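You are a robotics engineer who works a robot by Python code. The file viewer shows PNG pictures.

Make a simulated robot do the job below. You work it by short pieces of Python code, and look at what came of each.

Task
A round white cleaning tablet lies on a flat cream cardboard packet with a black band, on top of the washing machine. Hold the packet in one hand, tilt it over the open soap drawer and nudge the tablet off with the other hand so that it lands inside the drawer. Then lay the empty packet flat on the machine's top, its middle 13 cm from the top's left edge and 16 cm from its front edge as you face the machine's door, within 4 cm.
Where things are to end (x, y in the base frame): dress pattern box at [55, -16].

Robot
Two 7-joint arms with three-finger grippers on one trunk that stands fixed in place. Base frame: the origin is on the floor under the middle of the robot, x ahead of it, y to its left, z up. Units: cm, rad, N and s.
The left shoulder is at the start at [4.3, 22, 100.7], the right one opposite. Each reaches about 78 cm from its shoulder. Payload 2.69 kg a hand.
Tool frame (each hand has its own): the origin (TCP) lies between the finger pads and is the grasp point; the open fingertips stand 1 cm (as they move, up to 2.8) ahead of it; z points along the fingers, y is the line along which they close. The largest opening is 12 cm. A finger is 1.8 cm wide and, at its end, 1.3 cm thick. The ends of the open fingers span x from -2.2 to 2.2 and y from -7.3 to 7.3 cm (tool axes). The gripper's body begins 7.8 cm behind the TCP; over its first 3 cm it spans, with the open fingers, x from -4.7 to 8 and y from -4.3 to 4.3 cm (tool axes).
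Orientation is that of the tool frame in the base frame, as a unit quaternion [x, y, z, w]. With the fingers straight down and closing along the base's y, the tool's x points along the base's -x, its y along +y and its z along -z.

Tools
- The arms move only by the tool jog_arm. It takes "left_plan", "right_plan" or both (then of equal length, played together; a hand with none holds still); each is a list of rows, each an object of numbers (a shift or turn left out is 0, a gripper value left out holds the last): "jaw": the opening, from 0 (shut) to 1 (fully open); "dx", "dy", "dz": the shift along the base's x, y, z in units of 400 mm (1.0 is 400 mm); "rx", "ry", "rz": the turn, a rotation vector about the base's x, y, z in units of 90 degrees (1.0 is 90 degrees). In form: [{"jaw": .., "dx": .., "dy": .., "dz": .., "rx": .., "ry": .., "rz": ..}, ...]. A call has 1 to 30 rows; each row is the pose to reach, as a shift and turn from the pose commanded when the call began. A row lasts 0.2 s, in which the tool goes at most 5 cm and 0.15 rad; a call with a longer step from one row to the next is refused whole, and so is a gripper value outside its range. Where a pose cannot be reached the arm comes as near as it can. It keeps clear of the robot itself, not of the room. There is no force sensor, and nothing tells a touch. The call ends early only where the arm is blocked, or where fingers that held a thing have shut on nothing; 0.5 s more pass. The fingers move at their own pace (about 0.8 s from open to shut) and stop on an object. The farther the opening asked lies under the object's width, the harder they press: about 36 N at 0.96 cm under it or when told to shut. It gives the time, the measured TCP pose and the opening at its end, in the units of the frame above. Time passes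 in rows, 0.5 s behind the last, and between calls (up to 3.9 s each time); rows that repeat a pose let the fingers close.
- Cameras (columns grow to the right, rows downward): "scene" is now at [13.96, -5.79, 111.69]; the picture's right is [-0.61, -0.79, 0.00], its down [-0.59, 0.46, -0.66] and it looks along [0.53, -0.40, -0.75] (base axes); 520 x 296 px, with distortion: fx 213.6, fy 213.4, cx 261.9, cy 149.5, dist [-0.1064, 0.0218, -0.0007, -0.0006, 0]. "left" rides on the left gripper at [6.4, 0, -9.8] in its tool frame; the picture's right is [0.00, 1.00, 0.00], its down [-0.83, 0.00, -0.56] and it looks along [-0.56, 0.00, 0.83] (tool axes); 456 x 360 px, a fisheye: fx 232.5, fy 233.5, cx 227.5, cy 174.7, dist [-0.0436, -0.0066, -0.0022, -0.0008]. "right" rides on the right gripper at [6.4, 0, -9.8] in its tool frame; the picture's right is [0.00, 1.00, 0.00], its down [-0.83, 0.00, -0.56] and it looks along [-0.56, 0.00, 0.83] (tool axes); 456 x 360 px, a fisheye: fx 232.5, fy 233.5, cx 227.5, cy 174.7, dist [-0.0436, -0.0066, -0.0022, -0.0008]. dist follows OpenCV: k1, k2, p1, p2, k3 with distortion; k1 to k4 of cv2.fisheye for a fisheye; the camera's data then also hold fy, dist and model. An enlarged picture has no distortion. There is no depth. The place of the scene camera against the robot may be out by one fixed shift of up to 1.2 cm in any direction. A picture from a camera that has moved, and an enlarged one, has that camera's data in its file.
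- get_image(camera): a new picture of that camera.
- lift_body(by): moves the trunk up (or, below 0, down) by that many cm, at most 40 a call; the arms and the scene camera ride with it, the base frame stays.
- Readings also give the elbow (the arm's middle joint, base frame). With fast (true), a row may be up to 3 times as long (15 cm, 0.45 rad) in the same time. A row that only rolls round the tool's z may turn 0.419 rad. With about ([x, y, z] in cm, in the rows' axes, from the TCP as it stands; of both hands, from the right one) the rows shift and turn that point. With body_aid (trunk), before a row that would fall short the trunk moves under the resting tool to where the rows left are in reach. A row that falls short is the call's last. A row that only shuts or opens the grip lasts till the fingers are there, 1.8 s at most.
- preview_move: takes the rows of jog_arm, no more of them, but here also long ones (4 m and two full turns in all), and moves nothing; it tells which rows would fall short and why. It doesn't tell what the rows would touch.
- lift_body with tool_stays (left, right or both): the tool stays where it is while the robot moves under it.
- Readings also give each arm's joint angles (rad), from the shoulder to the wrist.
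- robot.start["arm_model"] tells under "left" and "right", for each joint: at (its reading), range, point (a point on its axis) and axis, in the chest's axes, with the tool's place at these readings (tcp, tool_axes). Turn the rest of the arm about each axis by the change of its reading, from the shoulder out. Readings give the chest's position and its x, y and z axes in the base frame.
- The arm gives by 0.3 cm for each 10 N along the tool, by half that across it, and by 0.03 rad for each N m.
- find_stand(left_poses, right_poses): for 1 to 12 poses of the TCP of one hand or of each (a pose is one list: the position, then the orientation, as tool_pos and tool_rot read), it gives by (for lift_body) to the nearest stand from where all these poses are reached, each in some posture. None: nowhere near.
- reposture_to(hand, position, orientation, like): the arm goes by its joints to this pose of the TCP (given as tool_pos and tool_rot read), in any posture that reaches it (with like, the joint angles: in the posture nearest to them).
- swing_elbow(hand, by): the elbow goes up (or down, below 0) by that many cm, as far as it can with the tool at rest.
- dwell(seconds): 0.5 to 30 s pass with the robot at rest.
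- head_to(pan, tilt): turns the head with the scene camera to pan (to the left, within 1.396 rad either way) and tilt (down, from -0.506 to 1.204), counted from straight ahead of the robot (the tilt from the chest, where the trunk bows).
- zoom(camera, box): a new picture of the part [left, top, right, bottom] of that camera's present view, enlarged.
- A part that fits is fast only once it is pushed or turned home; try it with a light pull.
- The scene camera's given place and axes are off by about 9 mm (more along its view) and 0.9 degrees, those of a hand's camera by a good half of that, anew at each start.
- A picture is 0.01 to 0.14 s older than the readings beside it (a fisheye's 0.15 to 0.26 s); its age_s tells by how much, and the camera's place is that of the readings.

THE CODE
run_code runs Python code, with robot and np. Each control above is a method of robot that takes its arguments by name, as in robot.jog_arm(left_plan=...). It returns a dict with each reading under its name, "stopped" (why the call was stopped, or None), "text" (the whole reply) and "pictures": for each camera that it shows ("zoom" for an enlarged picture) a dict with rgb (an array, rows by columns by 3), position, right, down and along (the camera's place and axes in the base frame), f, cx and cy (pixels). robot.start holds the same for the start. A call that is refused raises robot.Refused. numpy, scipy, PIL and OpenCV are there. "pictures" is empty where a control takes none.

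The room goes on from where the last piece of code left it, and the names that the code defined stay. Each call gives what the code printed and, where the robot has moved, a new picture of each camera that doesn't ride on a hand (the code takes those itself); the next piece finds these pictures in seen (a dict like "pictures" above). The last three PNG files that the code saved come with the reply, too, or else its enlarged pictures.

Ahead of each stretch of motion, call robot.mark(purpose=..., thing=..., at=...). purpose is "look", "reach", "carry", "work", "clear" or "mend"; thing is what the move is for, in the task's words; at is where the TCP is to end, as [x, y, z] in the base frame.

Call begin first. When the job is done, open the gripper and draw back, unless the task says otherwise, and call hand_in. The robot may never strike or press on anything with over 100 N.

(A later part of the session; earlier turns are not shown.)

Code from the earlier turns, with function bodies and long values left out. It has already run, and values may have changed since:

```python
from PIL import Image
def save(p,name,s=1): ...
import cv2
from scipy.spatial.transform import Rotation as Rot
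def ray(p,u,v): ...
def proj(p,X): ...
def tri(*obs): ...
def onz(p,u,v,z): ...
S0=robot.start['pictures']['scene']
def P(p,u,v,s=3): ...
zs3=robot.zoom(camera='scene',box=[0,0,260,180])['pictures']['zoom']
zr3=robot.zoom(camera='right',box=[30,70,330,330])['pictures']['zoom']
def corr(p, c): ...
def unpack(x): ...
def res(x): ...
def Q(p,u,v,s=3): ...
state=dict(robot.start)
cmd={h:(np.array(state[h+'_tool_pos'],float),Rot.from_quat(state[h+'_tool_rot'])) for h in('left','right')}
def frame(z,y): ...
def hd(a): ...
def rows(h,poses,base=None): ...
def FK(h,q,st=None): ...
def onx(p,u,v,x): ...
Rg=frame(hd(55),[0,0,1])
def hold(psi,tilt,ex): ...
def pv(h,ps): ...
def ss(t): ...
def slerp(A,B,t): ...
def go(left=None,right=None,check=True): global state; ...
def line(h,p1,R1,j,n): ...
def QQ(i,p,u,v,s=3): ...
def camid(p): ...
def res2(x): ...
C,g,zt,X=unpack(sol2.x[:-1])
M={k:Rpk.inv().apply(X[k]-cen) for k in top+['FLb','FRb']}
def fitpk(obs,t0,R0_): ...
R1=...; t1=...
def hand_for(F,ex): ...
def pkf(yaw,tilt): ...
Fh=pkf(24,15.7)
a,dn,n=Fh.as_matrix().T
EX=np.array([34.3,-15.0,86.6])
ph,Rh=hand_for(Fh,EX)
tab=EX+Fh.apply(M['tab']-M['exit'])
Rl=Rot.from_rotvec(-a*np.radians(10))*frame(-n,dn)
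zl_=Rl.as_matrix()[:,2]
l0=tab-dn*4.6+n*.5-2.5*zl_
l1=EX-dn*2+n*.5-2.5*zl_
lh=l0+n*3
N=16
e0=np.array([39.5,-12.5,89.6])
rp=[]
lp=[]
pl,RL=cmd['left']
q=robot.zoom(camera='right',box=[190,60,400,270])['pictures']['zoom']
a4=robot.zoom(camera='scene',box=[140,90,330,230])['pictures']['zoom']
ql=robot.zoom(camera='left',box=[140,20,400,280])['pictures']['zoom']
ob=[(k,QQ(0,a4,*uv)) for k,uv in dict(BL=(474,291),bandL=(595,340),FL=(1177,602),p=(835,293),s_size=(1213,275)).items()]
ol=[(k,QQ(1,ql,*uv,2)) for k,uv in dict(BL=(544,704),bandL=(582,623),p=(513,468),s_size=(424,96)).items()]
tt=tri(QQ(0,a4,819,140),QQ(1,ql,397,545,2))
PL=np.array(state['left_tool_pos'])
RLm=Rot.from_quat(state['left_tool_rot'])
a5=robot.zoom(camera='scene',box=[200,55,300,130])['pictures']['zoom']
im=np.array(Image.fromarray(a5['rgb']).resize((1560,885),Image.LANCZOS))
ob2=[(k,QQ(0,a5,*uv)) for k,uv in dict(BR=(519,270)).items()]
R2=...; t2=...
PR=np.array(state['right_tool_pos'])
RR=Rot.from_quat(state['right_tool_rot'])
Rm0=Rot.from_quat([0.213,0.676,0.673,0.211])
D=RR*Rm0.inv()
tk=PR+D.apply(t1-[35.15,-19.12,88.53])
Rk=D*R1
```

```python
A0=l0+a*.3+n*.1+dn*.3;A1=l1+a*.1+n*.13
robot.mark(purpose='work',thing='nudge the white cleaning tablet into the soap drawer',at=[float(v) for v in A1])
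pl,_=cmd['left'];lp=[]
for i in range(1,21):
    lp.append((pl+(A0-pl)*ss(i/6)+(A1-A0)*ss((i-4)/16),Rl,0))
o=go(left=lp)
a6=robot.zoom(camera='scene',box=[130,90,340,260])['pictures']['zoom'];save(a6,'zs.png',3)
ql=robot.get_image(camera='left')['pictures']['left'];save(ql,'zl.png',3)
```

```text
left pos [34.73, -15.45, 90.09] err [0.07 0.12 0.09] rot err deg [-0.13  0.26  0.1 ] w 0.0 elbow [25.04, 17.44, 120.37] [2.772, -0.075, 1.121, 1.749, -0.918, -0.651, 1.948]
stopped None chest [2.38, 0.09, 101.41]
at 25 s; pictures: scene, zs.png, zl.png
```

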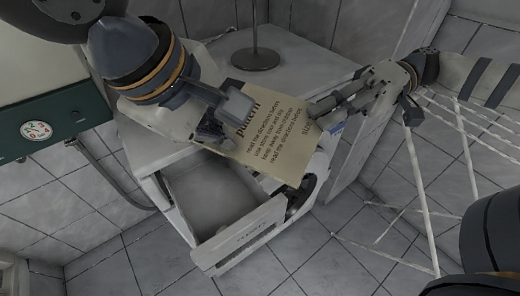

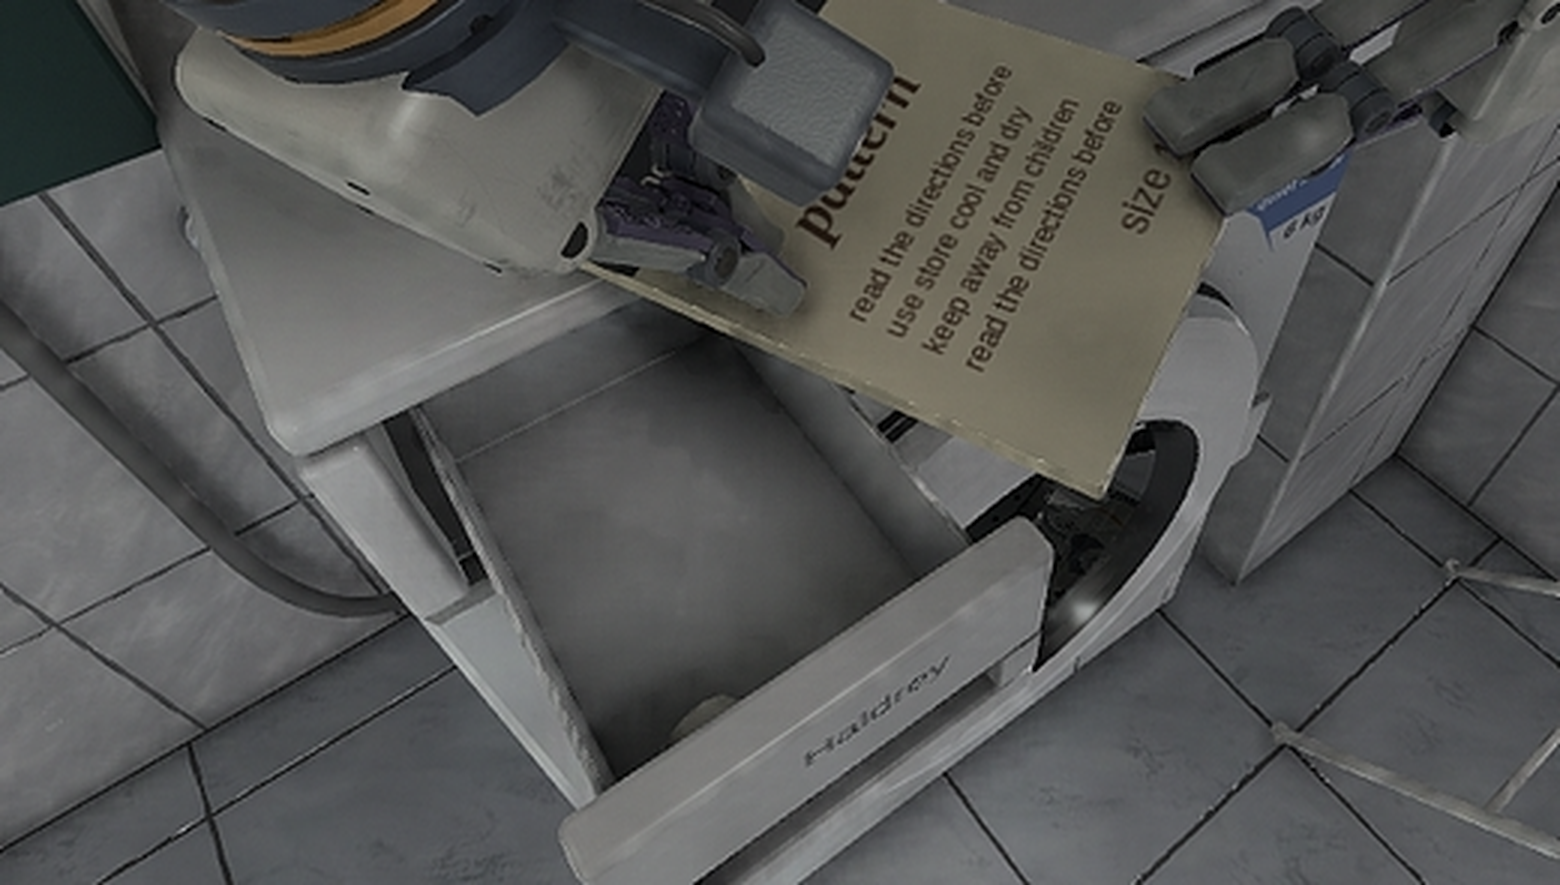

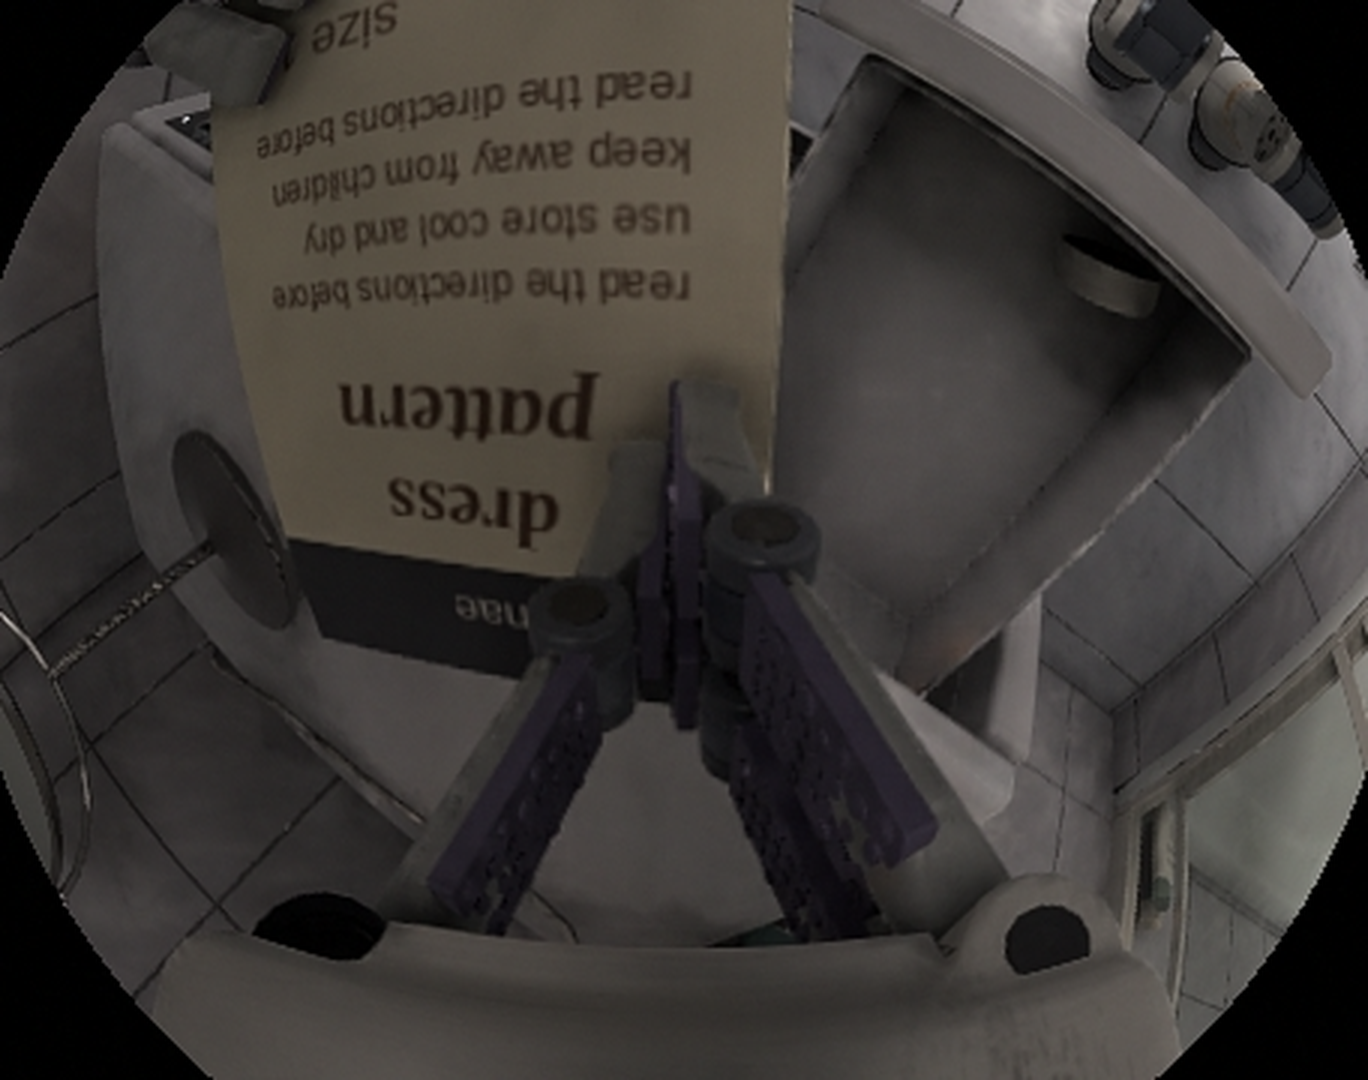

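```python
Fs=pkf(-1.5,0);cs=np.array([46.55,-15.85,85.54])
es=cs+Fs.apply(M['exit']);pS,RS=hand_for(Fs,es);print(pS,(RS*Rg.inv()).as_euler('xyz',degrees=True),pS+RS.apply([-.9,-1,2.8]))
Rp=frame([0.03,-.28,-1],[0.02,1,0])
tipc=np.array([-2.2,.65,2.2])
low=min(Rp.apply([[x,y,2.5] for x in(-2.2,2.2) for y in (0,1.3)])[:,2])
def pushp(x,y): v=Rp.apply(tipc);return np.array([x-v[0],y-v[1],84.43+.25-low])
B0=pushp(35.0,-15.6);B1=pushp(45.6,-15.7);Bh=B0+[-.5,1.5,7];print(B0,B1,Bh)
N=22;rp=[];lp=[];pl,RL=cmd['left']
for i in range(1,N+1):
    u=ss((i-2)/13);s=ss((i-2)/15)
    e=EX+(es-EX)*s;e[2]=EX[2]+1.3*ss((i-2)/7)+(es[2]-EX[2]-1.3)*ss((i-14)/8)
    p,R=hand_for(pkf(24-25.5*s,15.7*(1-ss((i-3)/14))),e);rp.append((p,R,0))
    pp=pl+(Bh-pl)*ss(i/12);pp[2]=pl[2]+(Bh[2]-pl[2])*ss(i/6)
    lp.append((pp,slerp(RL,Rp,ss(i/12)),0))
print(np.array([np.r_[p,p-22*R.as_matrix()[:,2]] for p,R,_ in rp])[::2])
pB=pS-9*hd(55)+[0,0,0]
print(robot.preview_move(left_plan=rows('left',lp+[(Bh,Rp,0),(B0,Rp,0),(B1,Rp,0)]),right_plan=rows('right',rp+[(pB,RS,.3)]*3))['text'])
```

```text
[ 36.98 -21.36  84.9 ] [ 0.96 -1.03 -0.96] [ 39.37 -19.61  83.97]
[ 32.72 -15.59  87.51] [ 43.32 -15.69  87.51] [ 32.22 -14.09  94.51]
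[[ 28.14 -31.28  89.41  23.93 -52.42  93.81]
 [ 28.24 -31.17  89.48  23.91 -52.28  93.88]
 [ 28.99 -30.39  89.73  23.84 -51.38  93.87]
 [ 30.3  -29.04  89.78  23.75 -49.76  93.21]
 [ 31.94 -27.26  89.36  23.69 -47.51  91.84]
 [ 33.68 -25.27  88.63  23.7  -44.83  90.05]
 [ 35.3  -23.37  87.95  23.82 -42.13  88.41]
 [ 36.5  -21.93  87.35  23.98 -40.02  87.1 ]
 [ 36.98 -21.36  86.51  24.07 -39.17  85.99]
 [ 36.98 -21.36  85.65  24.07 -39.17  85.12]
 [ 36.98 -21.36  85.    24.07 -39.17  84.47]]
every row is in reach
at 25 s; pictures: scene
```

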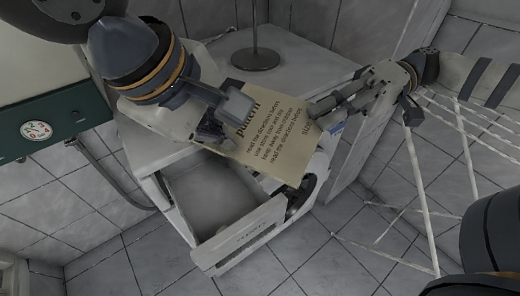

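```python
robot.mark(purpose='carry',thing='empty cream cardboard packet',at=[float(v) for v in pS])
o=go(left=lp,right=rp)
q=robot.zoom(camera='right',box=[130,40,330,250])['pictures']['zoom'];save(q,'zr.png',2)
ql=robot.get_image(camera='left')['pictures']['left'];save(ql,'zl.png',3)
```

```text
left pos [32.33, -14.13, 94.54] err [ 0.11 -0.04  0.03] rot err deg [ 0.1  -0.09 -0.06] w 0.0 elbow [26.04, 18.34, 119.31] [2.688, -0.044, 1.33, 1.578, -0.819, -1.086, 1.419]
right pos [37.09, -21.34, 85.0] err [0.11 0.02 0.1 ] rot err deg [-0.32 -0.18  0.2 ] w 1.19 elbow [3.44, -51.1, 96.97] [2.559, 1.709, 0.372, 2.182, 0.473, -0.553, -0.993]
stopped None chest [2.39, 0.05, 101.54]
at 29 s; pictures: scene, zr.png, zl.png
```

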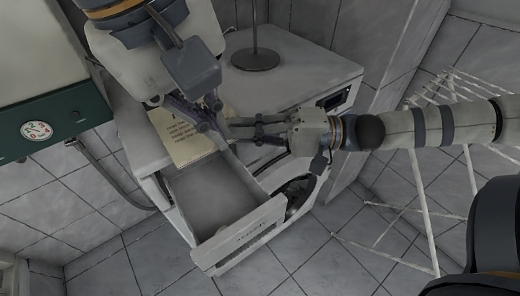

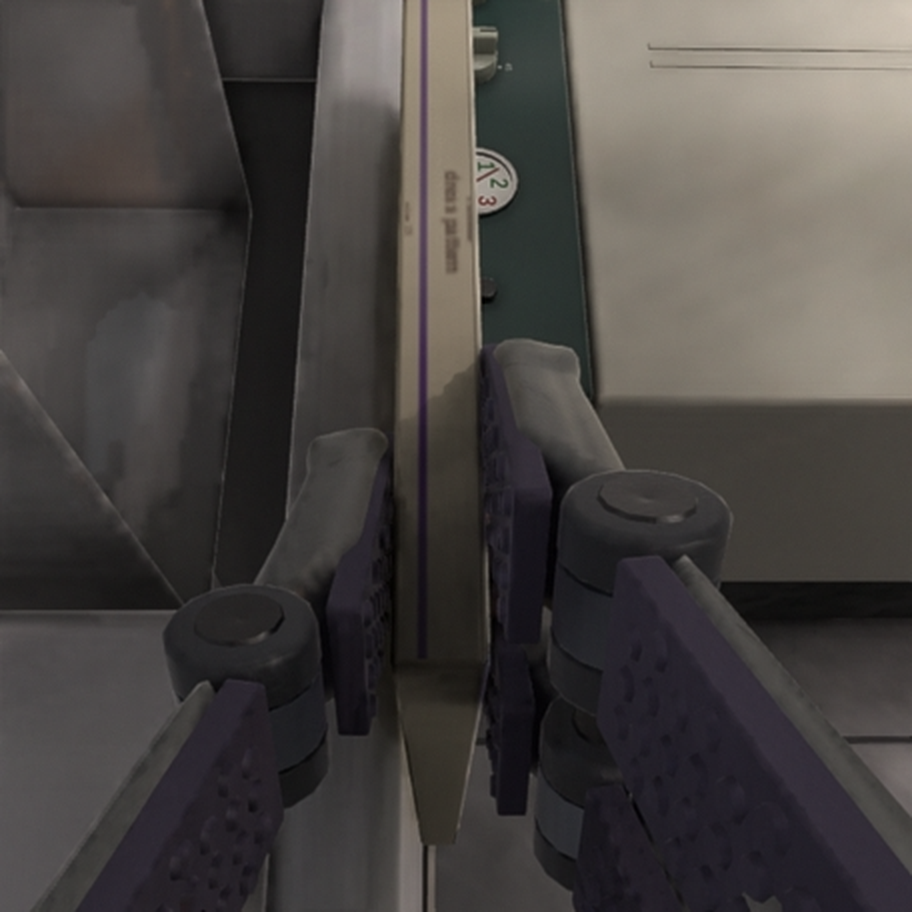

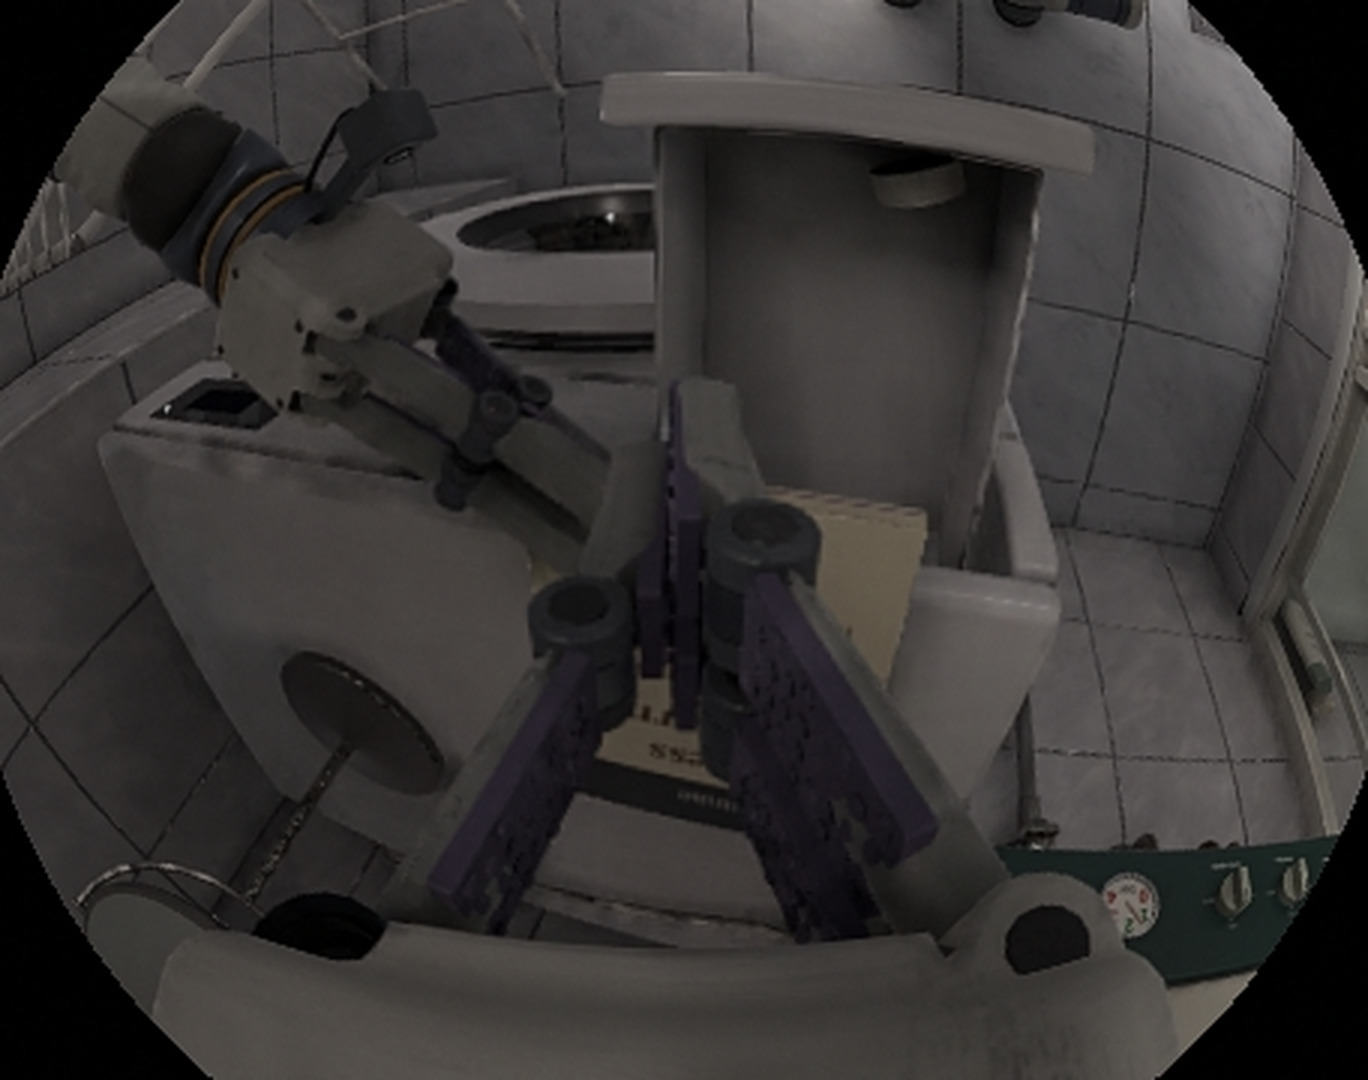

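```python
pB=pS-9*hd(55)+[0,0,7]
robot.mark(purpose='clear',thing='empty cream cardboard packet',at=[float(v) for v in pB])
rp=[(pS,RS,.3)];lp=[(Bh,Rp,0)]
for i in range(1,12):
    rp.append((pS-9*hd(55)*ss(i/9)+np.array([0,0,7])*ss((i-5)/6),RS,.3))
    lp.append((Bh+(B0-Bh)*ss((i-3)/8),Rp,0))
o=go(left=lp,right=rp)
q=robot.zoom(camera='right',box=[110,60,290,240])['pictures']['zoom'];save(q,'zr.png',3)
a7=robot.zoom(camera='scene',box=[120,75,290,195])['pictures']['zoom'];save(a7,'zs.png',3)
```

```text
left pos [32.72, -15.63, 87.57] err [ 0.   -0.04  0.06] rot err deg [ 0.11  0.02 -0.08] w 0.0 elbow [28.18, 15.76, 116.9] [2.595, -0.124, 1.227, 1.606, -0.911, -0.929, 1.464]
right pos [31.99, -28.7, 91.74] err [ 0.18  0.04 -0.16] rot err deg [-0.14  0.1   0.03] w 3.66 elbow [-7.05, -48.73, 97.93] [2.073, 2.065, 1.138, 2.218, 0.017, -0.784, -0.353]
stopped None chest [2.32, 0.04, 101.3]
at 33 s; pictures: scene, zr.png, zs.png
```

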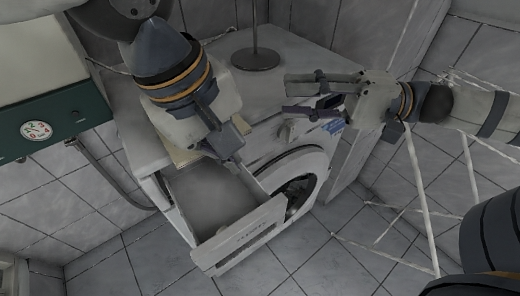

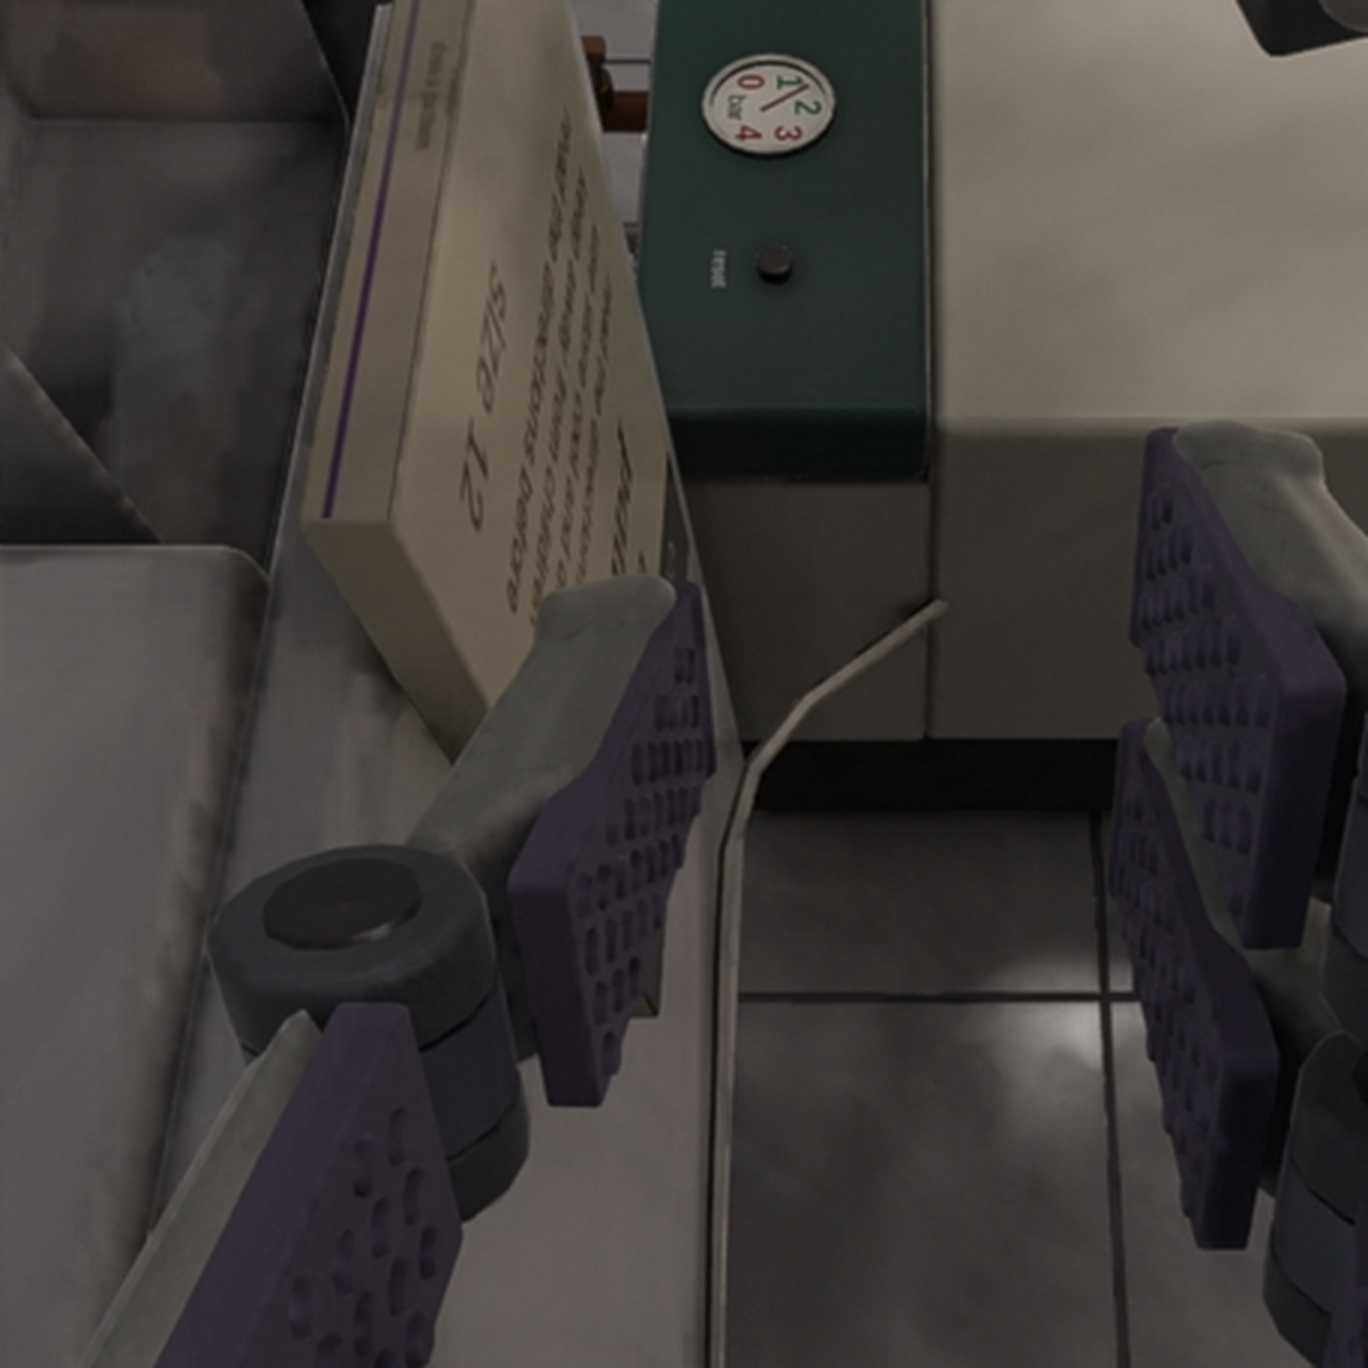

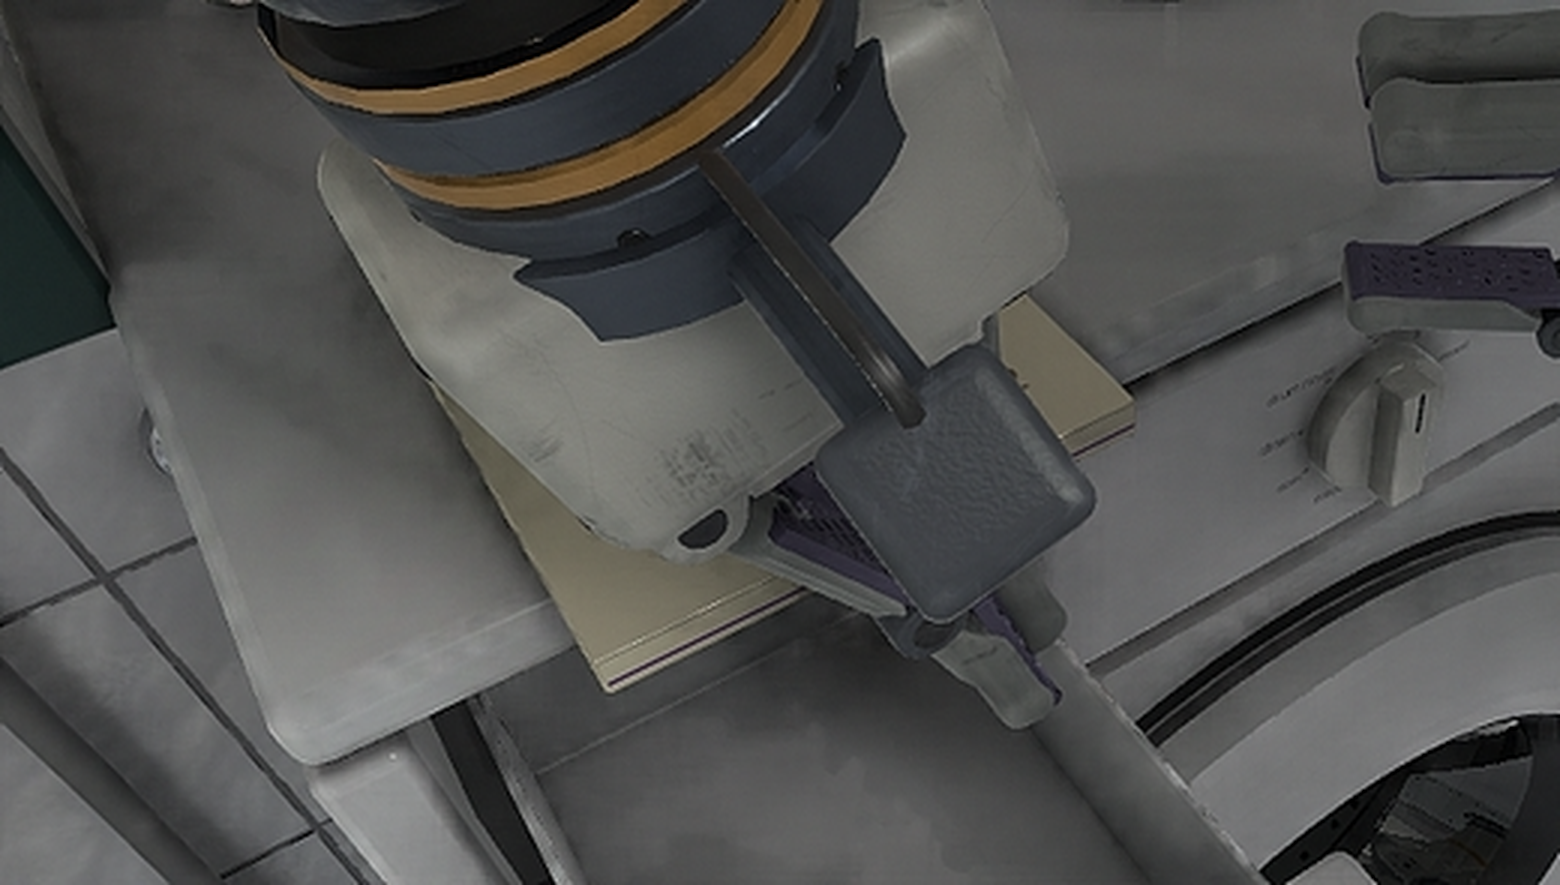

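```python
print(onz(*QQ(0,a7,592,666),85.54),onz(*QQ(0,a7,1132,400),85.54),tri(QQ(0,a7,1132,400),QQ(2,q,388,522)),tri(QQ(0,a7,1135,432),QQ(2,q,303,522)))
PL=np.array(state['left_tool_pos']);RLm=Rot.from_quat(state['left_tool_rot'])
T=PL+RLm.apply([[2.2,0,2.5],[2.2,1.3,2.5],[-2.2,0,2.5],[-2.2,1.3,2.5],[.9,-1.3,2.5],[-.9,-1.3,2.5]]);print(T)
q2=robot.zoom(camera='right',box=[115,10,235,150])['pictures']['zoom']
im=np.array(Image.fromarray(q2['rgb']).resize((1368,1368),Image.LANCZOS))
for uv in (proj(corr(q2,C[2]),T)+.5)*3: cv2.circle(im,tuple(int(v) for v in uv),4,(255,0,0),-1)
Image.fromarray(im).save('zr.png')
print('top edges',onz(*QQ(0,a7,320,765),82.5),onz(*QQ(0,a7,570,648),82.5),onz(*QQ(0,a7,1340,292),82.5),onz(*QQ(0,a7,262,700),84),onz(*QQ(0,a7,125,350),84))
print('cable',tri(Q(zs3,710,392),Q(zr3,1135,531)))
```

```text
[37.06 -8.64 85.54] [ 36.8  -22.51  85.54] (array([ 36.6 , -22.37,  85.73]), [0.02, 0.02]) (array([ 36.54, -22.38,  84.73]), [0.02, 0.02])
[[ 30.59 -16.25  85.08]
 [ 30.63 -15.    84.74]
 [ 34.99 -16.35  85.24]
 [ 35.03 -15.09  84.89]
 [ 31.85 -17.53  85.48]
 [ 33.65 -17.57  85.54]]
top edges [40.85 -2.89 82.5 ] [40.63 -8.61 82.5 ] [ 39.56 -32.06  82.5 ] [41.95 -2.62 84.  ] [56.3  -2.96 84.  ]
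cable (array([ 69.95, -10.62,  85.96]), [0.01, 0.01])
at 33 s; pictures: zr.png
```

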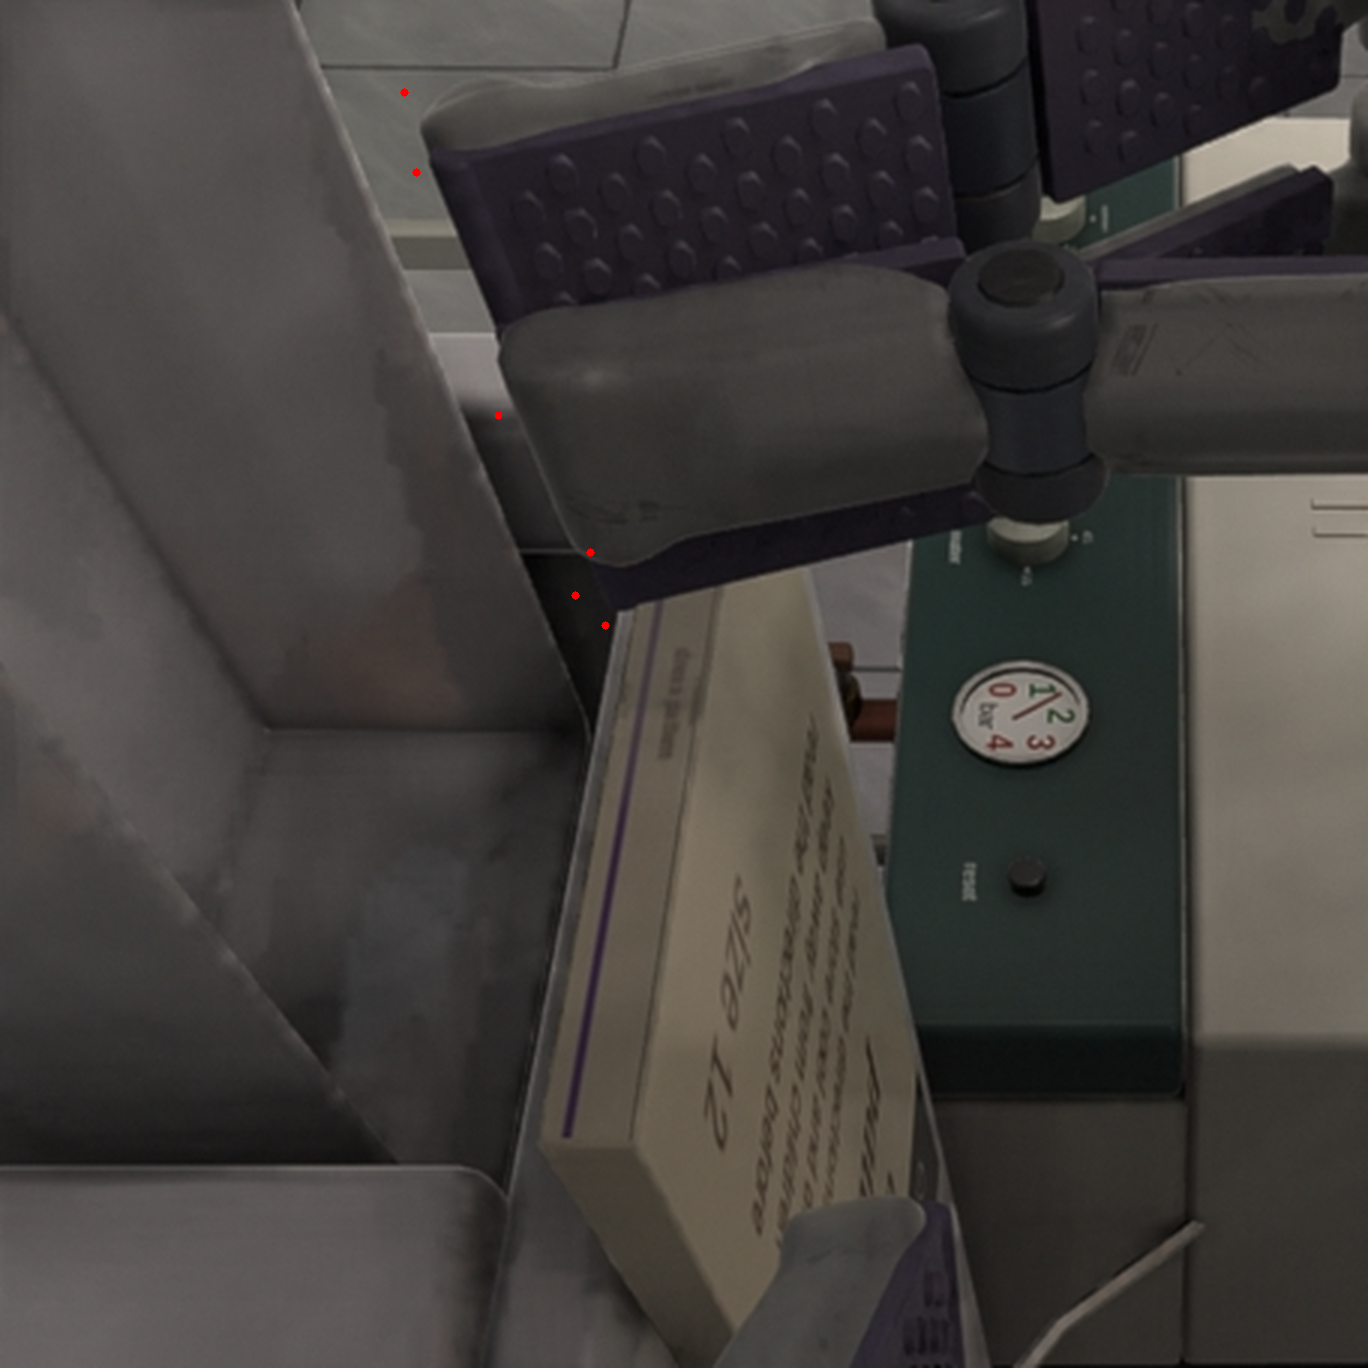

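```python
B1=pushp(45.7,-15.85)-[0,0,.1]
robot.mark(purpose='work',thing='slide the empty packet to its place on the machine top',at=[float(v) for v in B1])
N=13;lp=[]
for i in range(1,N+1):
    p=B0+(B1-B0)*ss(i/N);p[1:]=B0[1:]+(B1-B0)[1:]*ss(i/4);lp.append((p,Rp,0))
o=go(left=lp)
q=robot.zoom(camera='right',box=[130,50,290,240])['pictures']['zoom'];save(q,'zr.png',2)
ql=robot.get_image(camera='left')['pictures']['left'];save(ql,'zl.png',3)
a8=robot.zoom(camera='scene',box=[110,55,290,185])['pictures']['zoom'];save(a8,'zs.png',3)
```

```text
left pos [43.48, -15.68, 87.34] err [ 0.06  0.16 -0.07] rot err deg [ 0.11  0.02 -0.08] w 0.0 elbow [29.86, 13.84, 111.81] [2.398, -0.197, 1.201, 1.101, -0.883, -1.138, 1.11]
stopped None chest [2.3, 0.04, 101.35]
at 36 s; pictures: scene, zr.png, zl.png, zs.png
```

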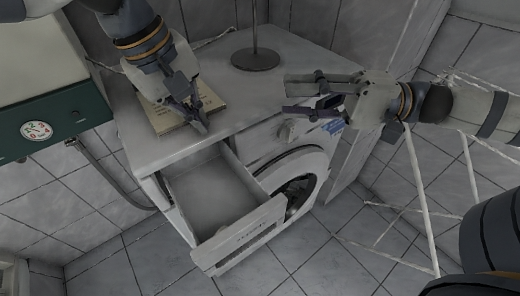

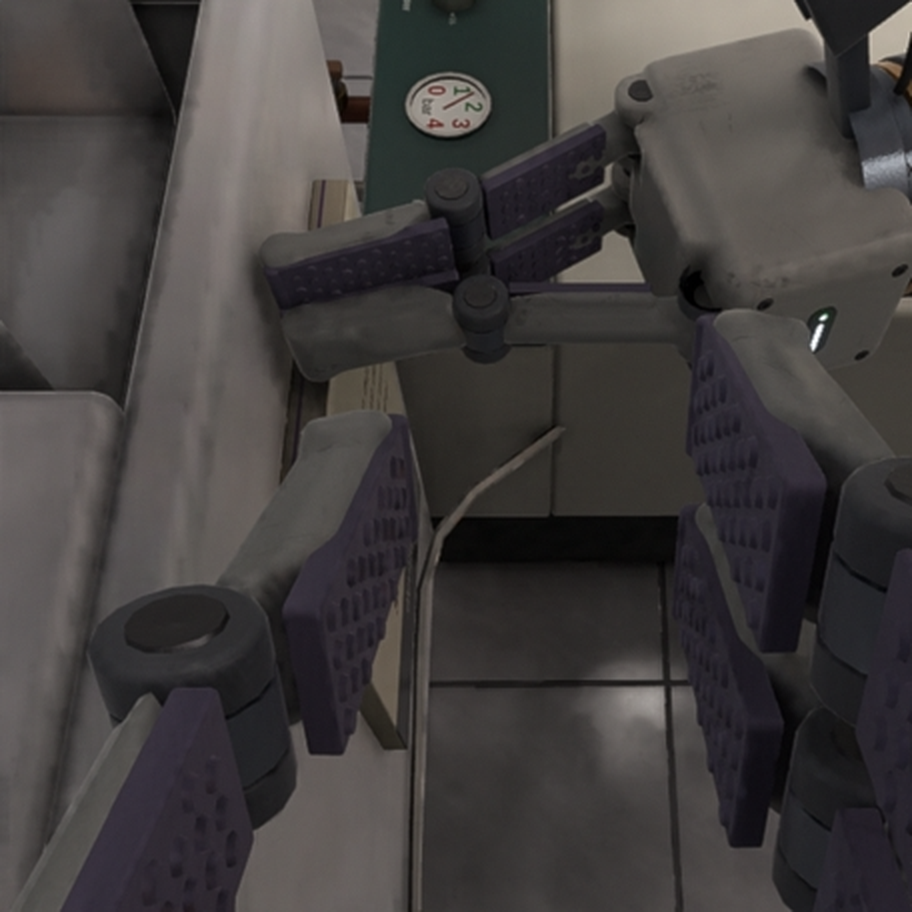

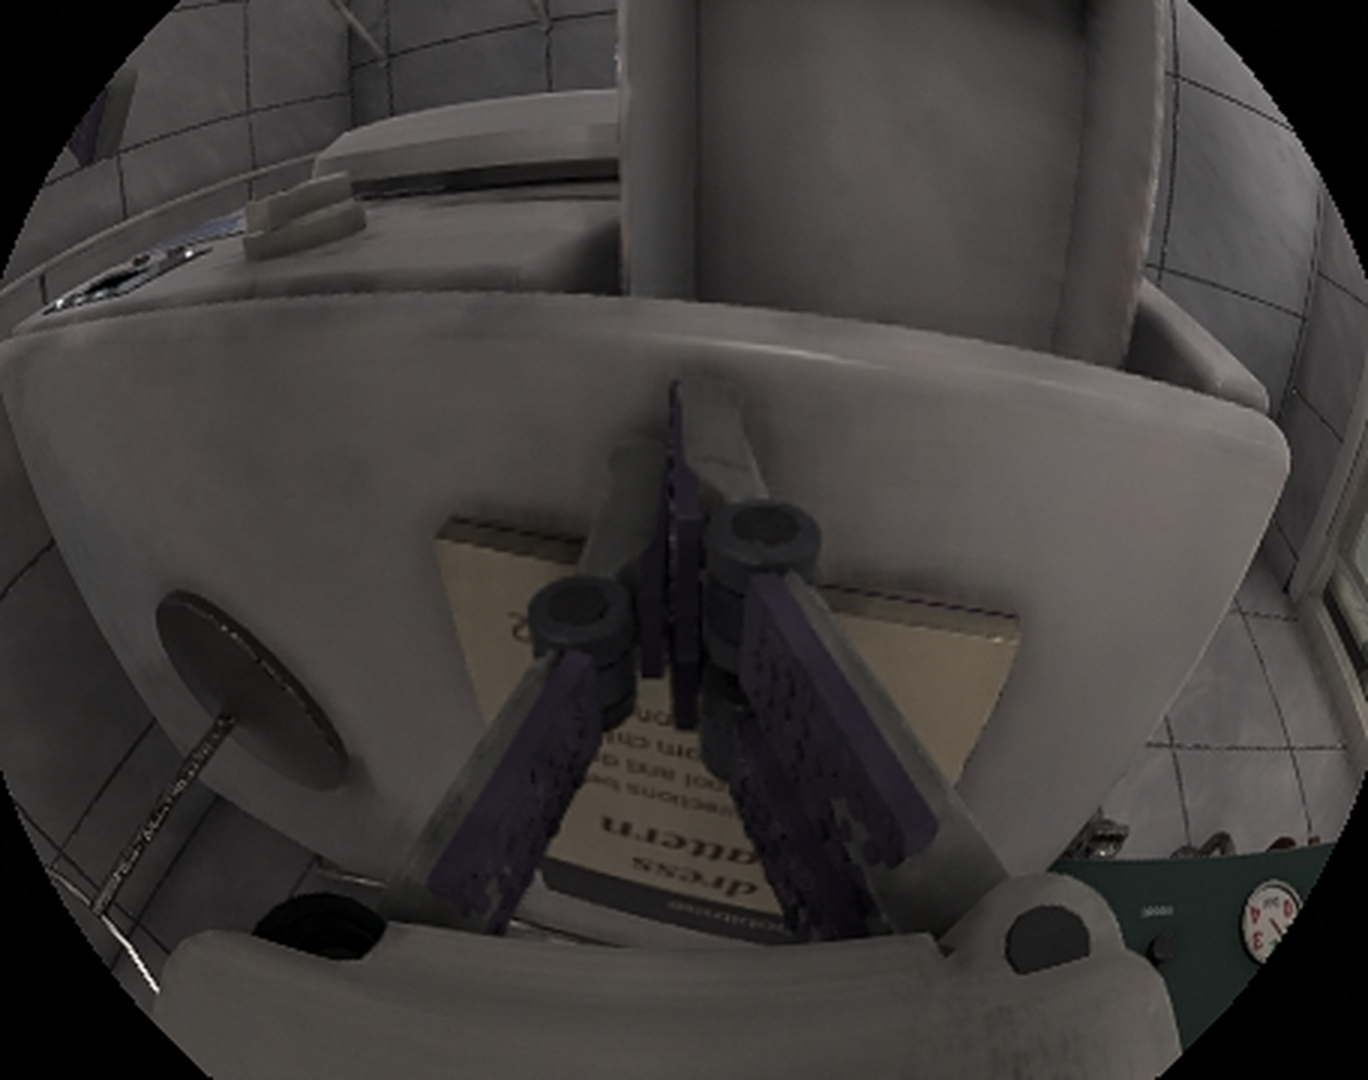

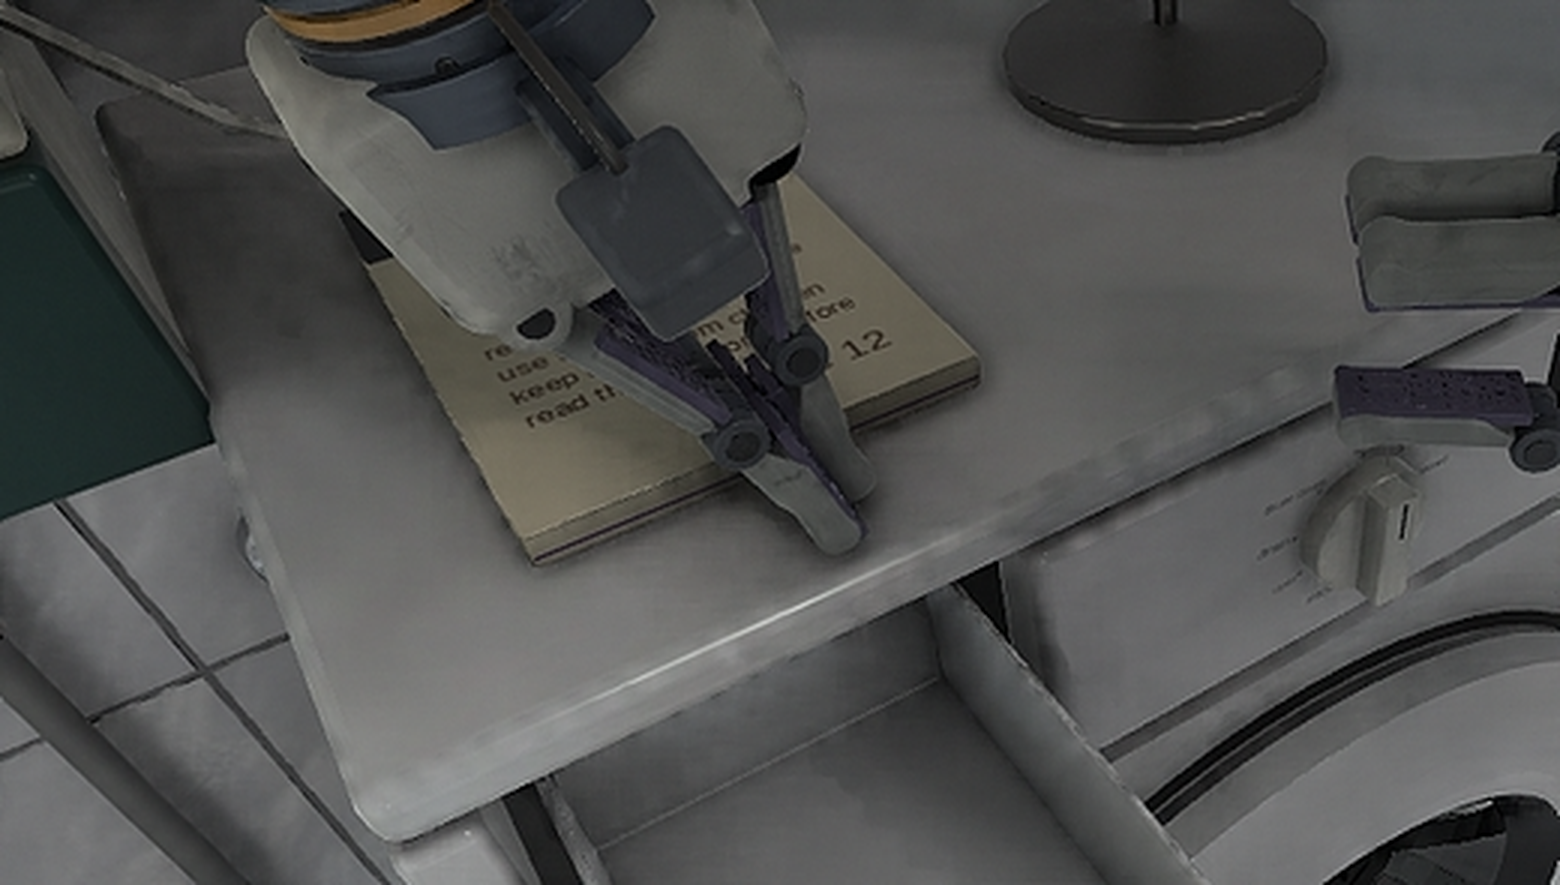

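```python
c3=[onz(*QQ(0,a8,u,v),85.54) for u,v in((524,541),(979,357),(337,214))];mid=(c3[1]+c3[2])/2;print(c3,'middle',mid)
assert np.linalg.norm(mid[:2]-[55,-16])<2
E=np.array([36.,-3.,101.])
robot.mark(purpose='clear',thing='empty cream cardboard packet',at=[float(v) for v in E])
N=11;lp=[];rp=[]
for i in range(1,N+1):
    p=B1+(E-B1)*np.array([ss(i/8),ss((i-1)/(N-1)),ss(i/N)])
    lp.append((p,Rp,float(ss((i-3)/6))))
    rp.append((pB+np.array([-1,-1,4])*ss(i/N),RS,float(.3+.7*ss(i/8))))
o=go(left=lp,right=rp)
ql=robot.get_image(camera='left')['pictures']['left'];save(ql,'zl.png',3)
a9=robot.zoom(camera='scene',box=[90,50,310,270])['pictures']['zoom'];save(a9,'zs.png',3)
sF=robot.get_image(camera='scene')['pictures']['scene']
Image.fromarray(np.vstack([S0['rgb'],sF['rgb']])).resize((1300,1480),Image.LANCZOS).save('cmp.png')
```

```text
[array([45.75, -8.78, 85.54]), array([ 45.31, -22.57,  85.54]), array([65.51, -9.29, 85.54])] middle [ 55.41 -15.93  85.54]
left pos [36.05, -2.99, 101.06] err [0.05 0.01 0.06] rot err deg [ 0.1  -0.05  0.28] w 11.99 elbow [25.11, 28.06, 120.36] [2.751, 0.295, 1.339, 1.639, -0.763, -1.297, 1.22]
right pos [30.99, -29.81, 95.73] err [ 0.18 -0.07 -0.17] rot err deg [-0.17  0.28  0.05] w 12.02 elbow [-8.51, -48.28, 98.98] [2.026, 2.128, 1.332, 2.241, -0.005, -0.829, -0.187]
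stopped None chest [2.32, 0.04, 101.3]
at 39 s; pictures: scene, zl.png, zs.png, cmp.png
```

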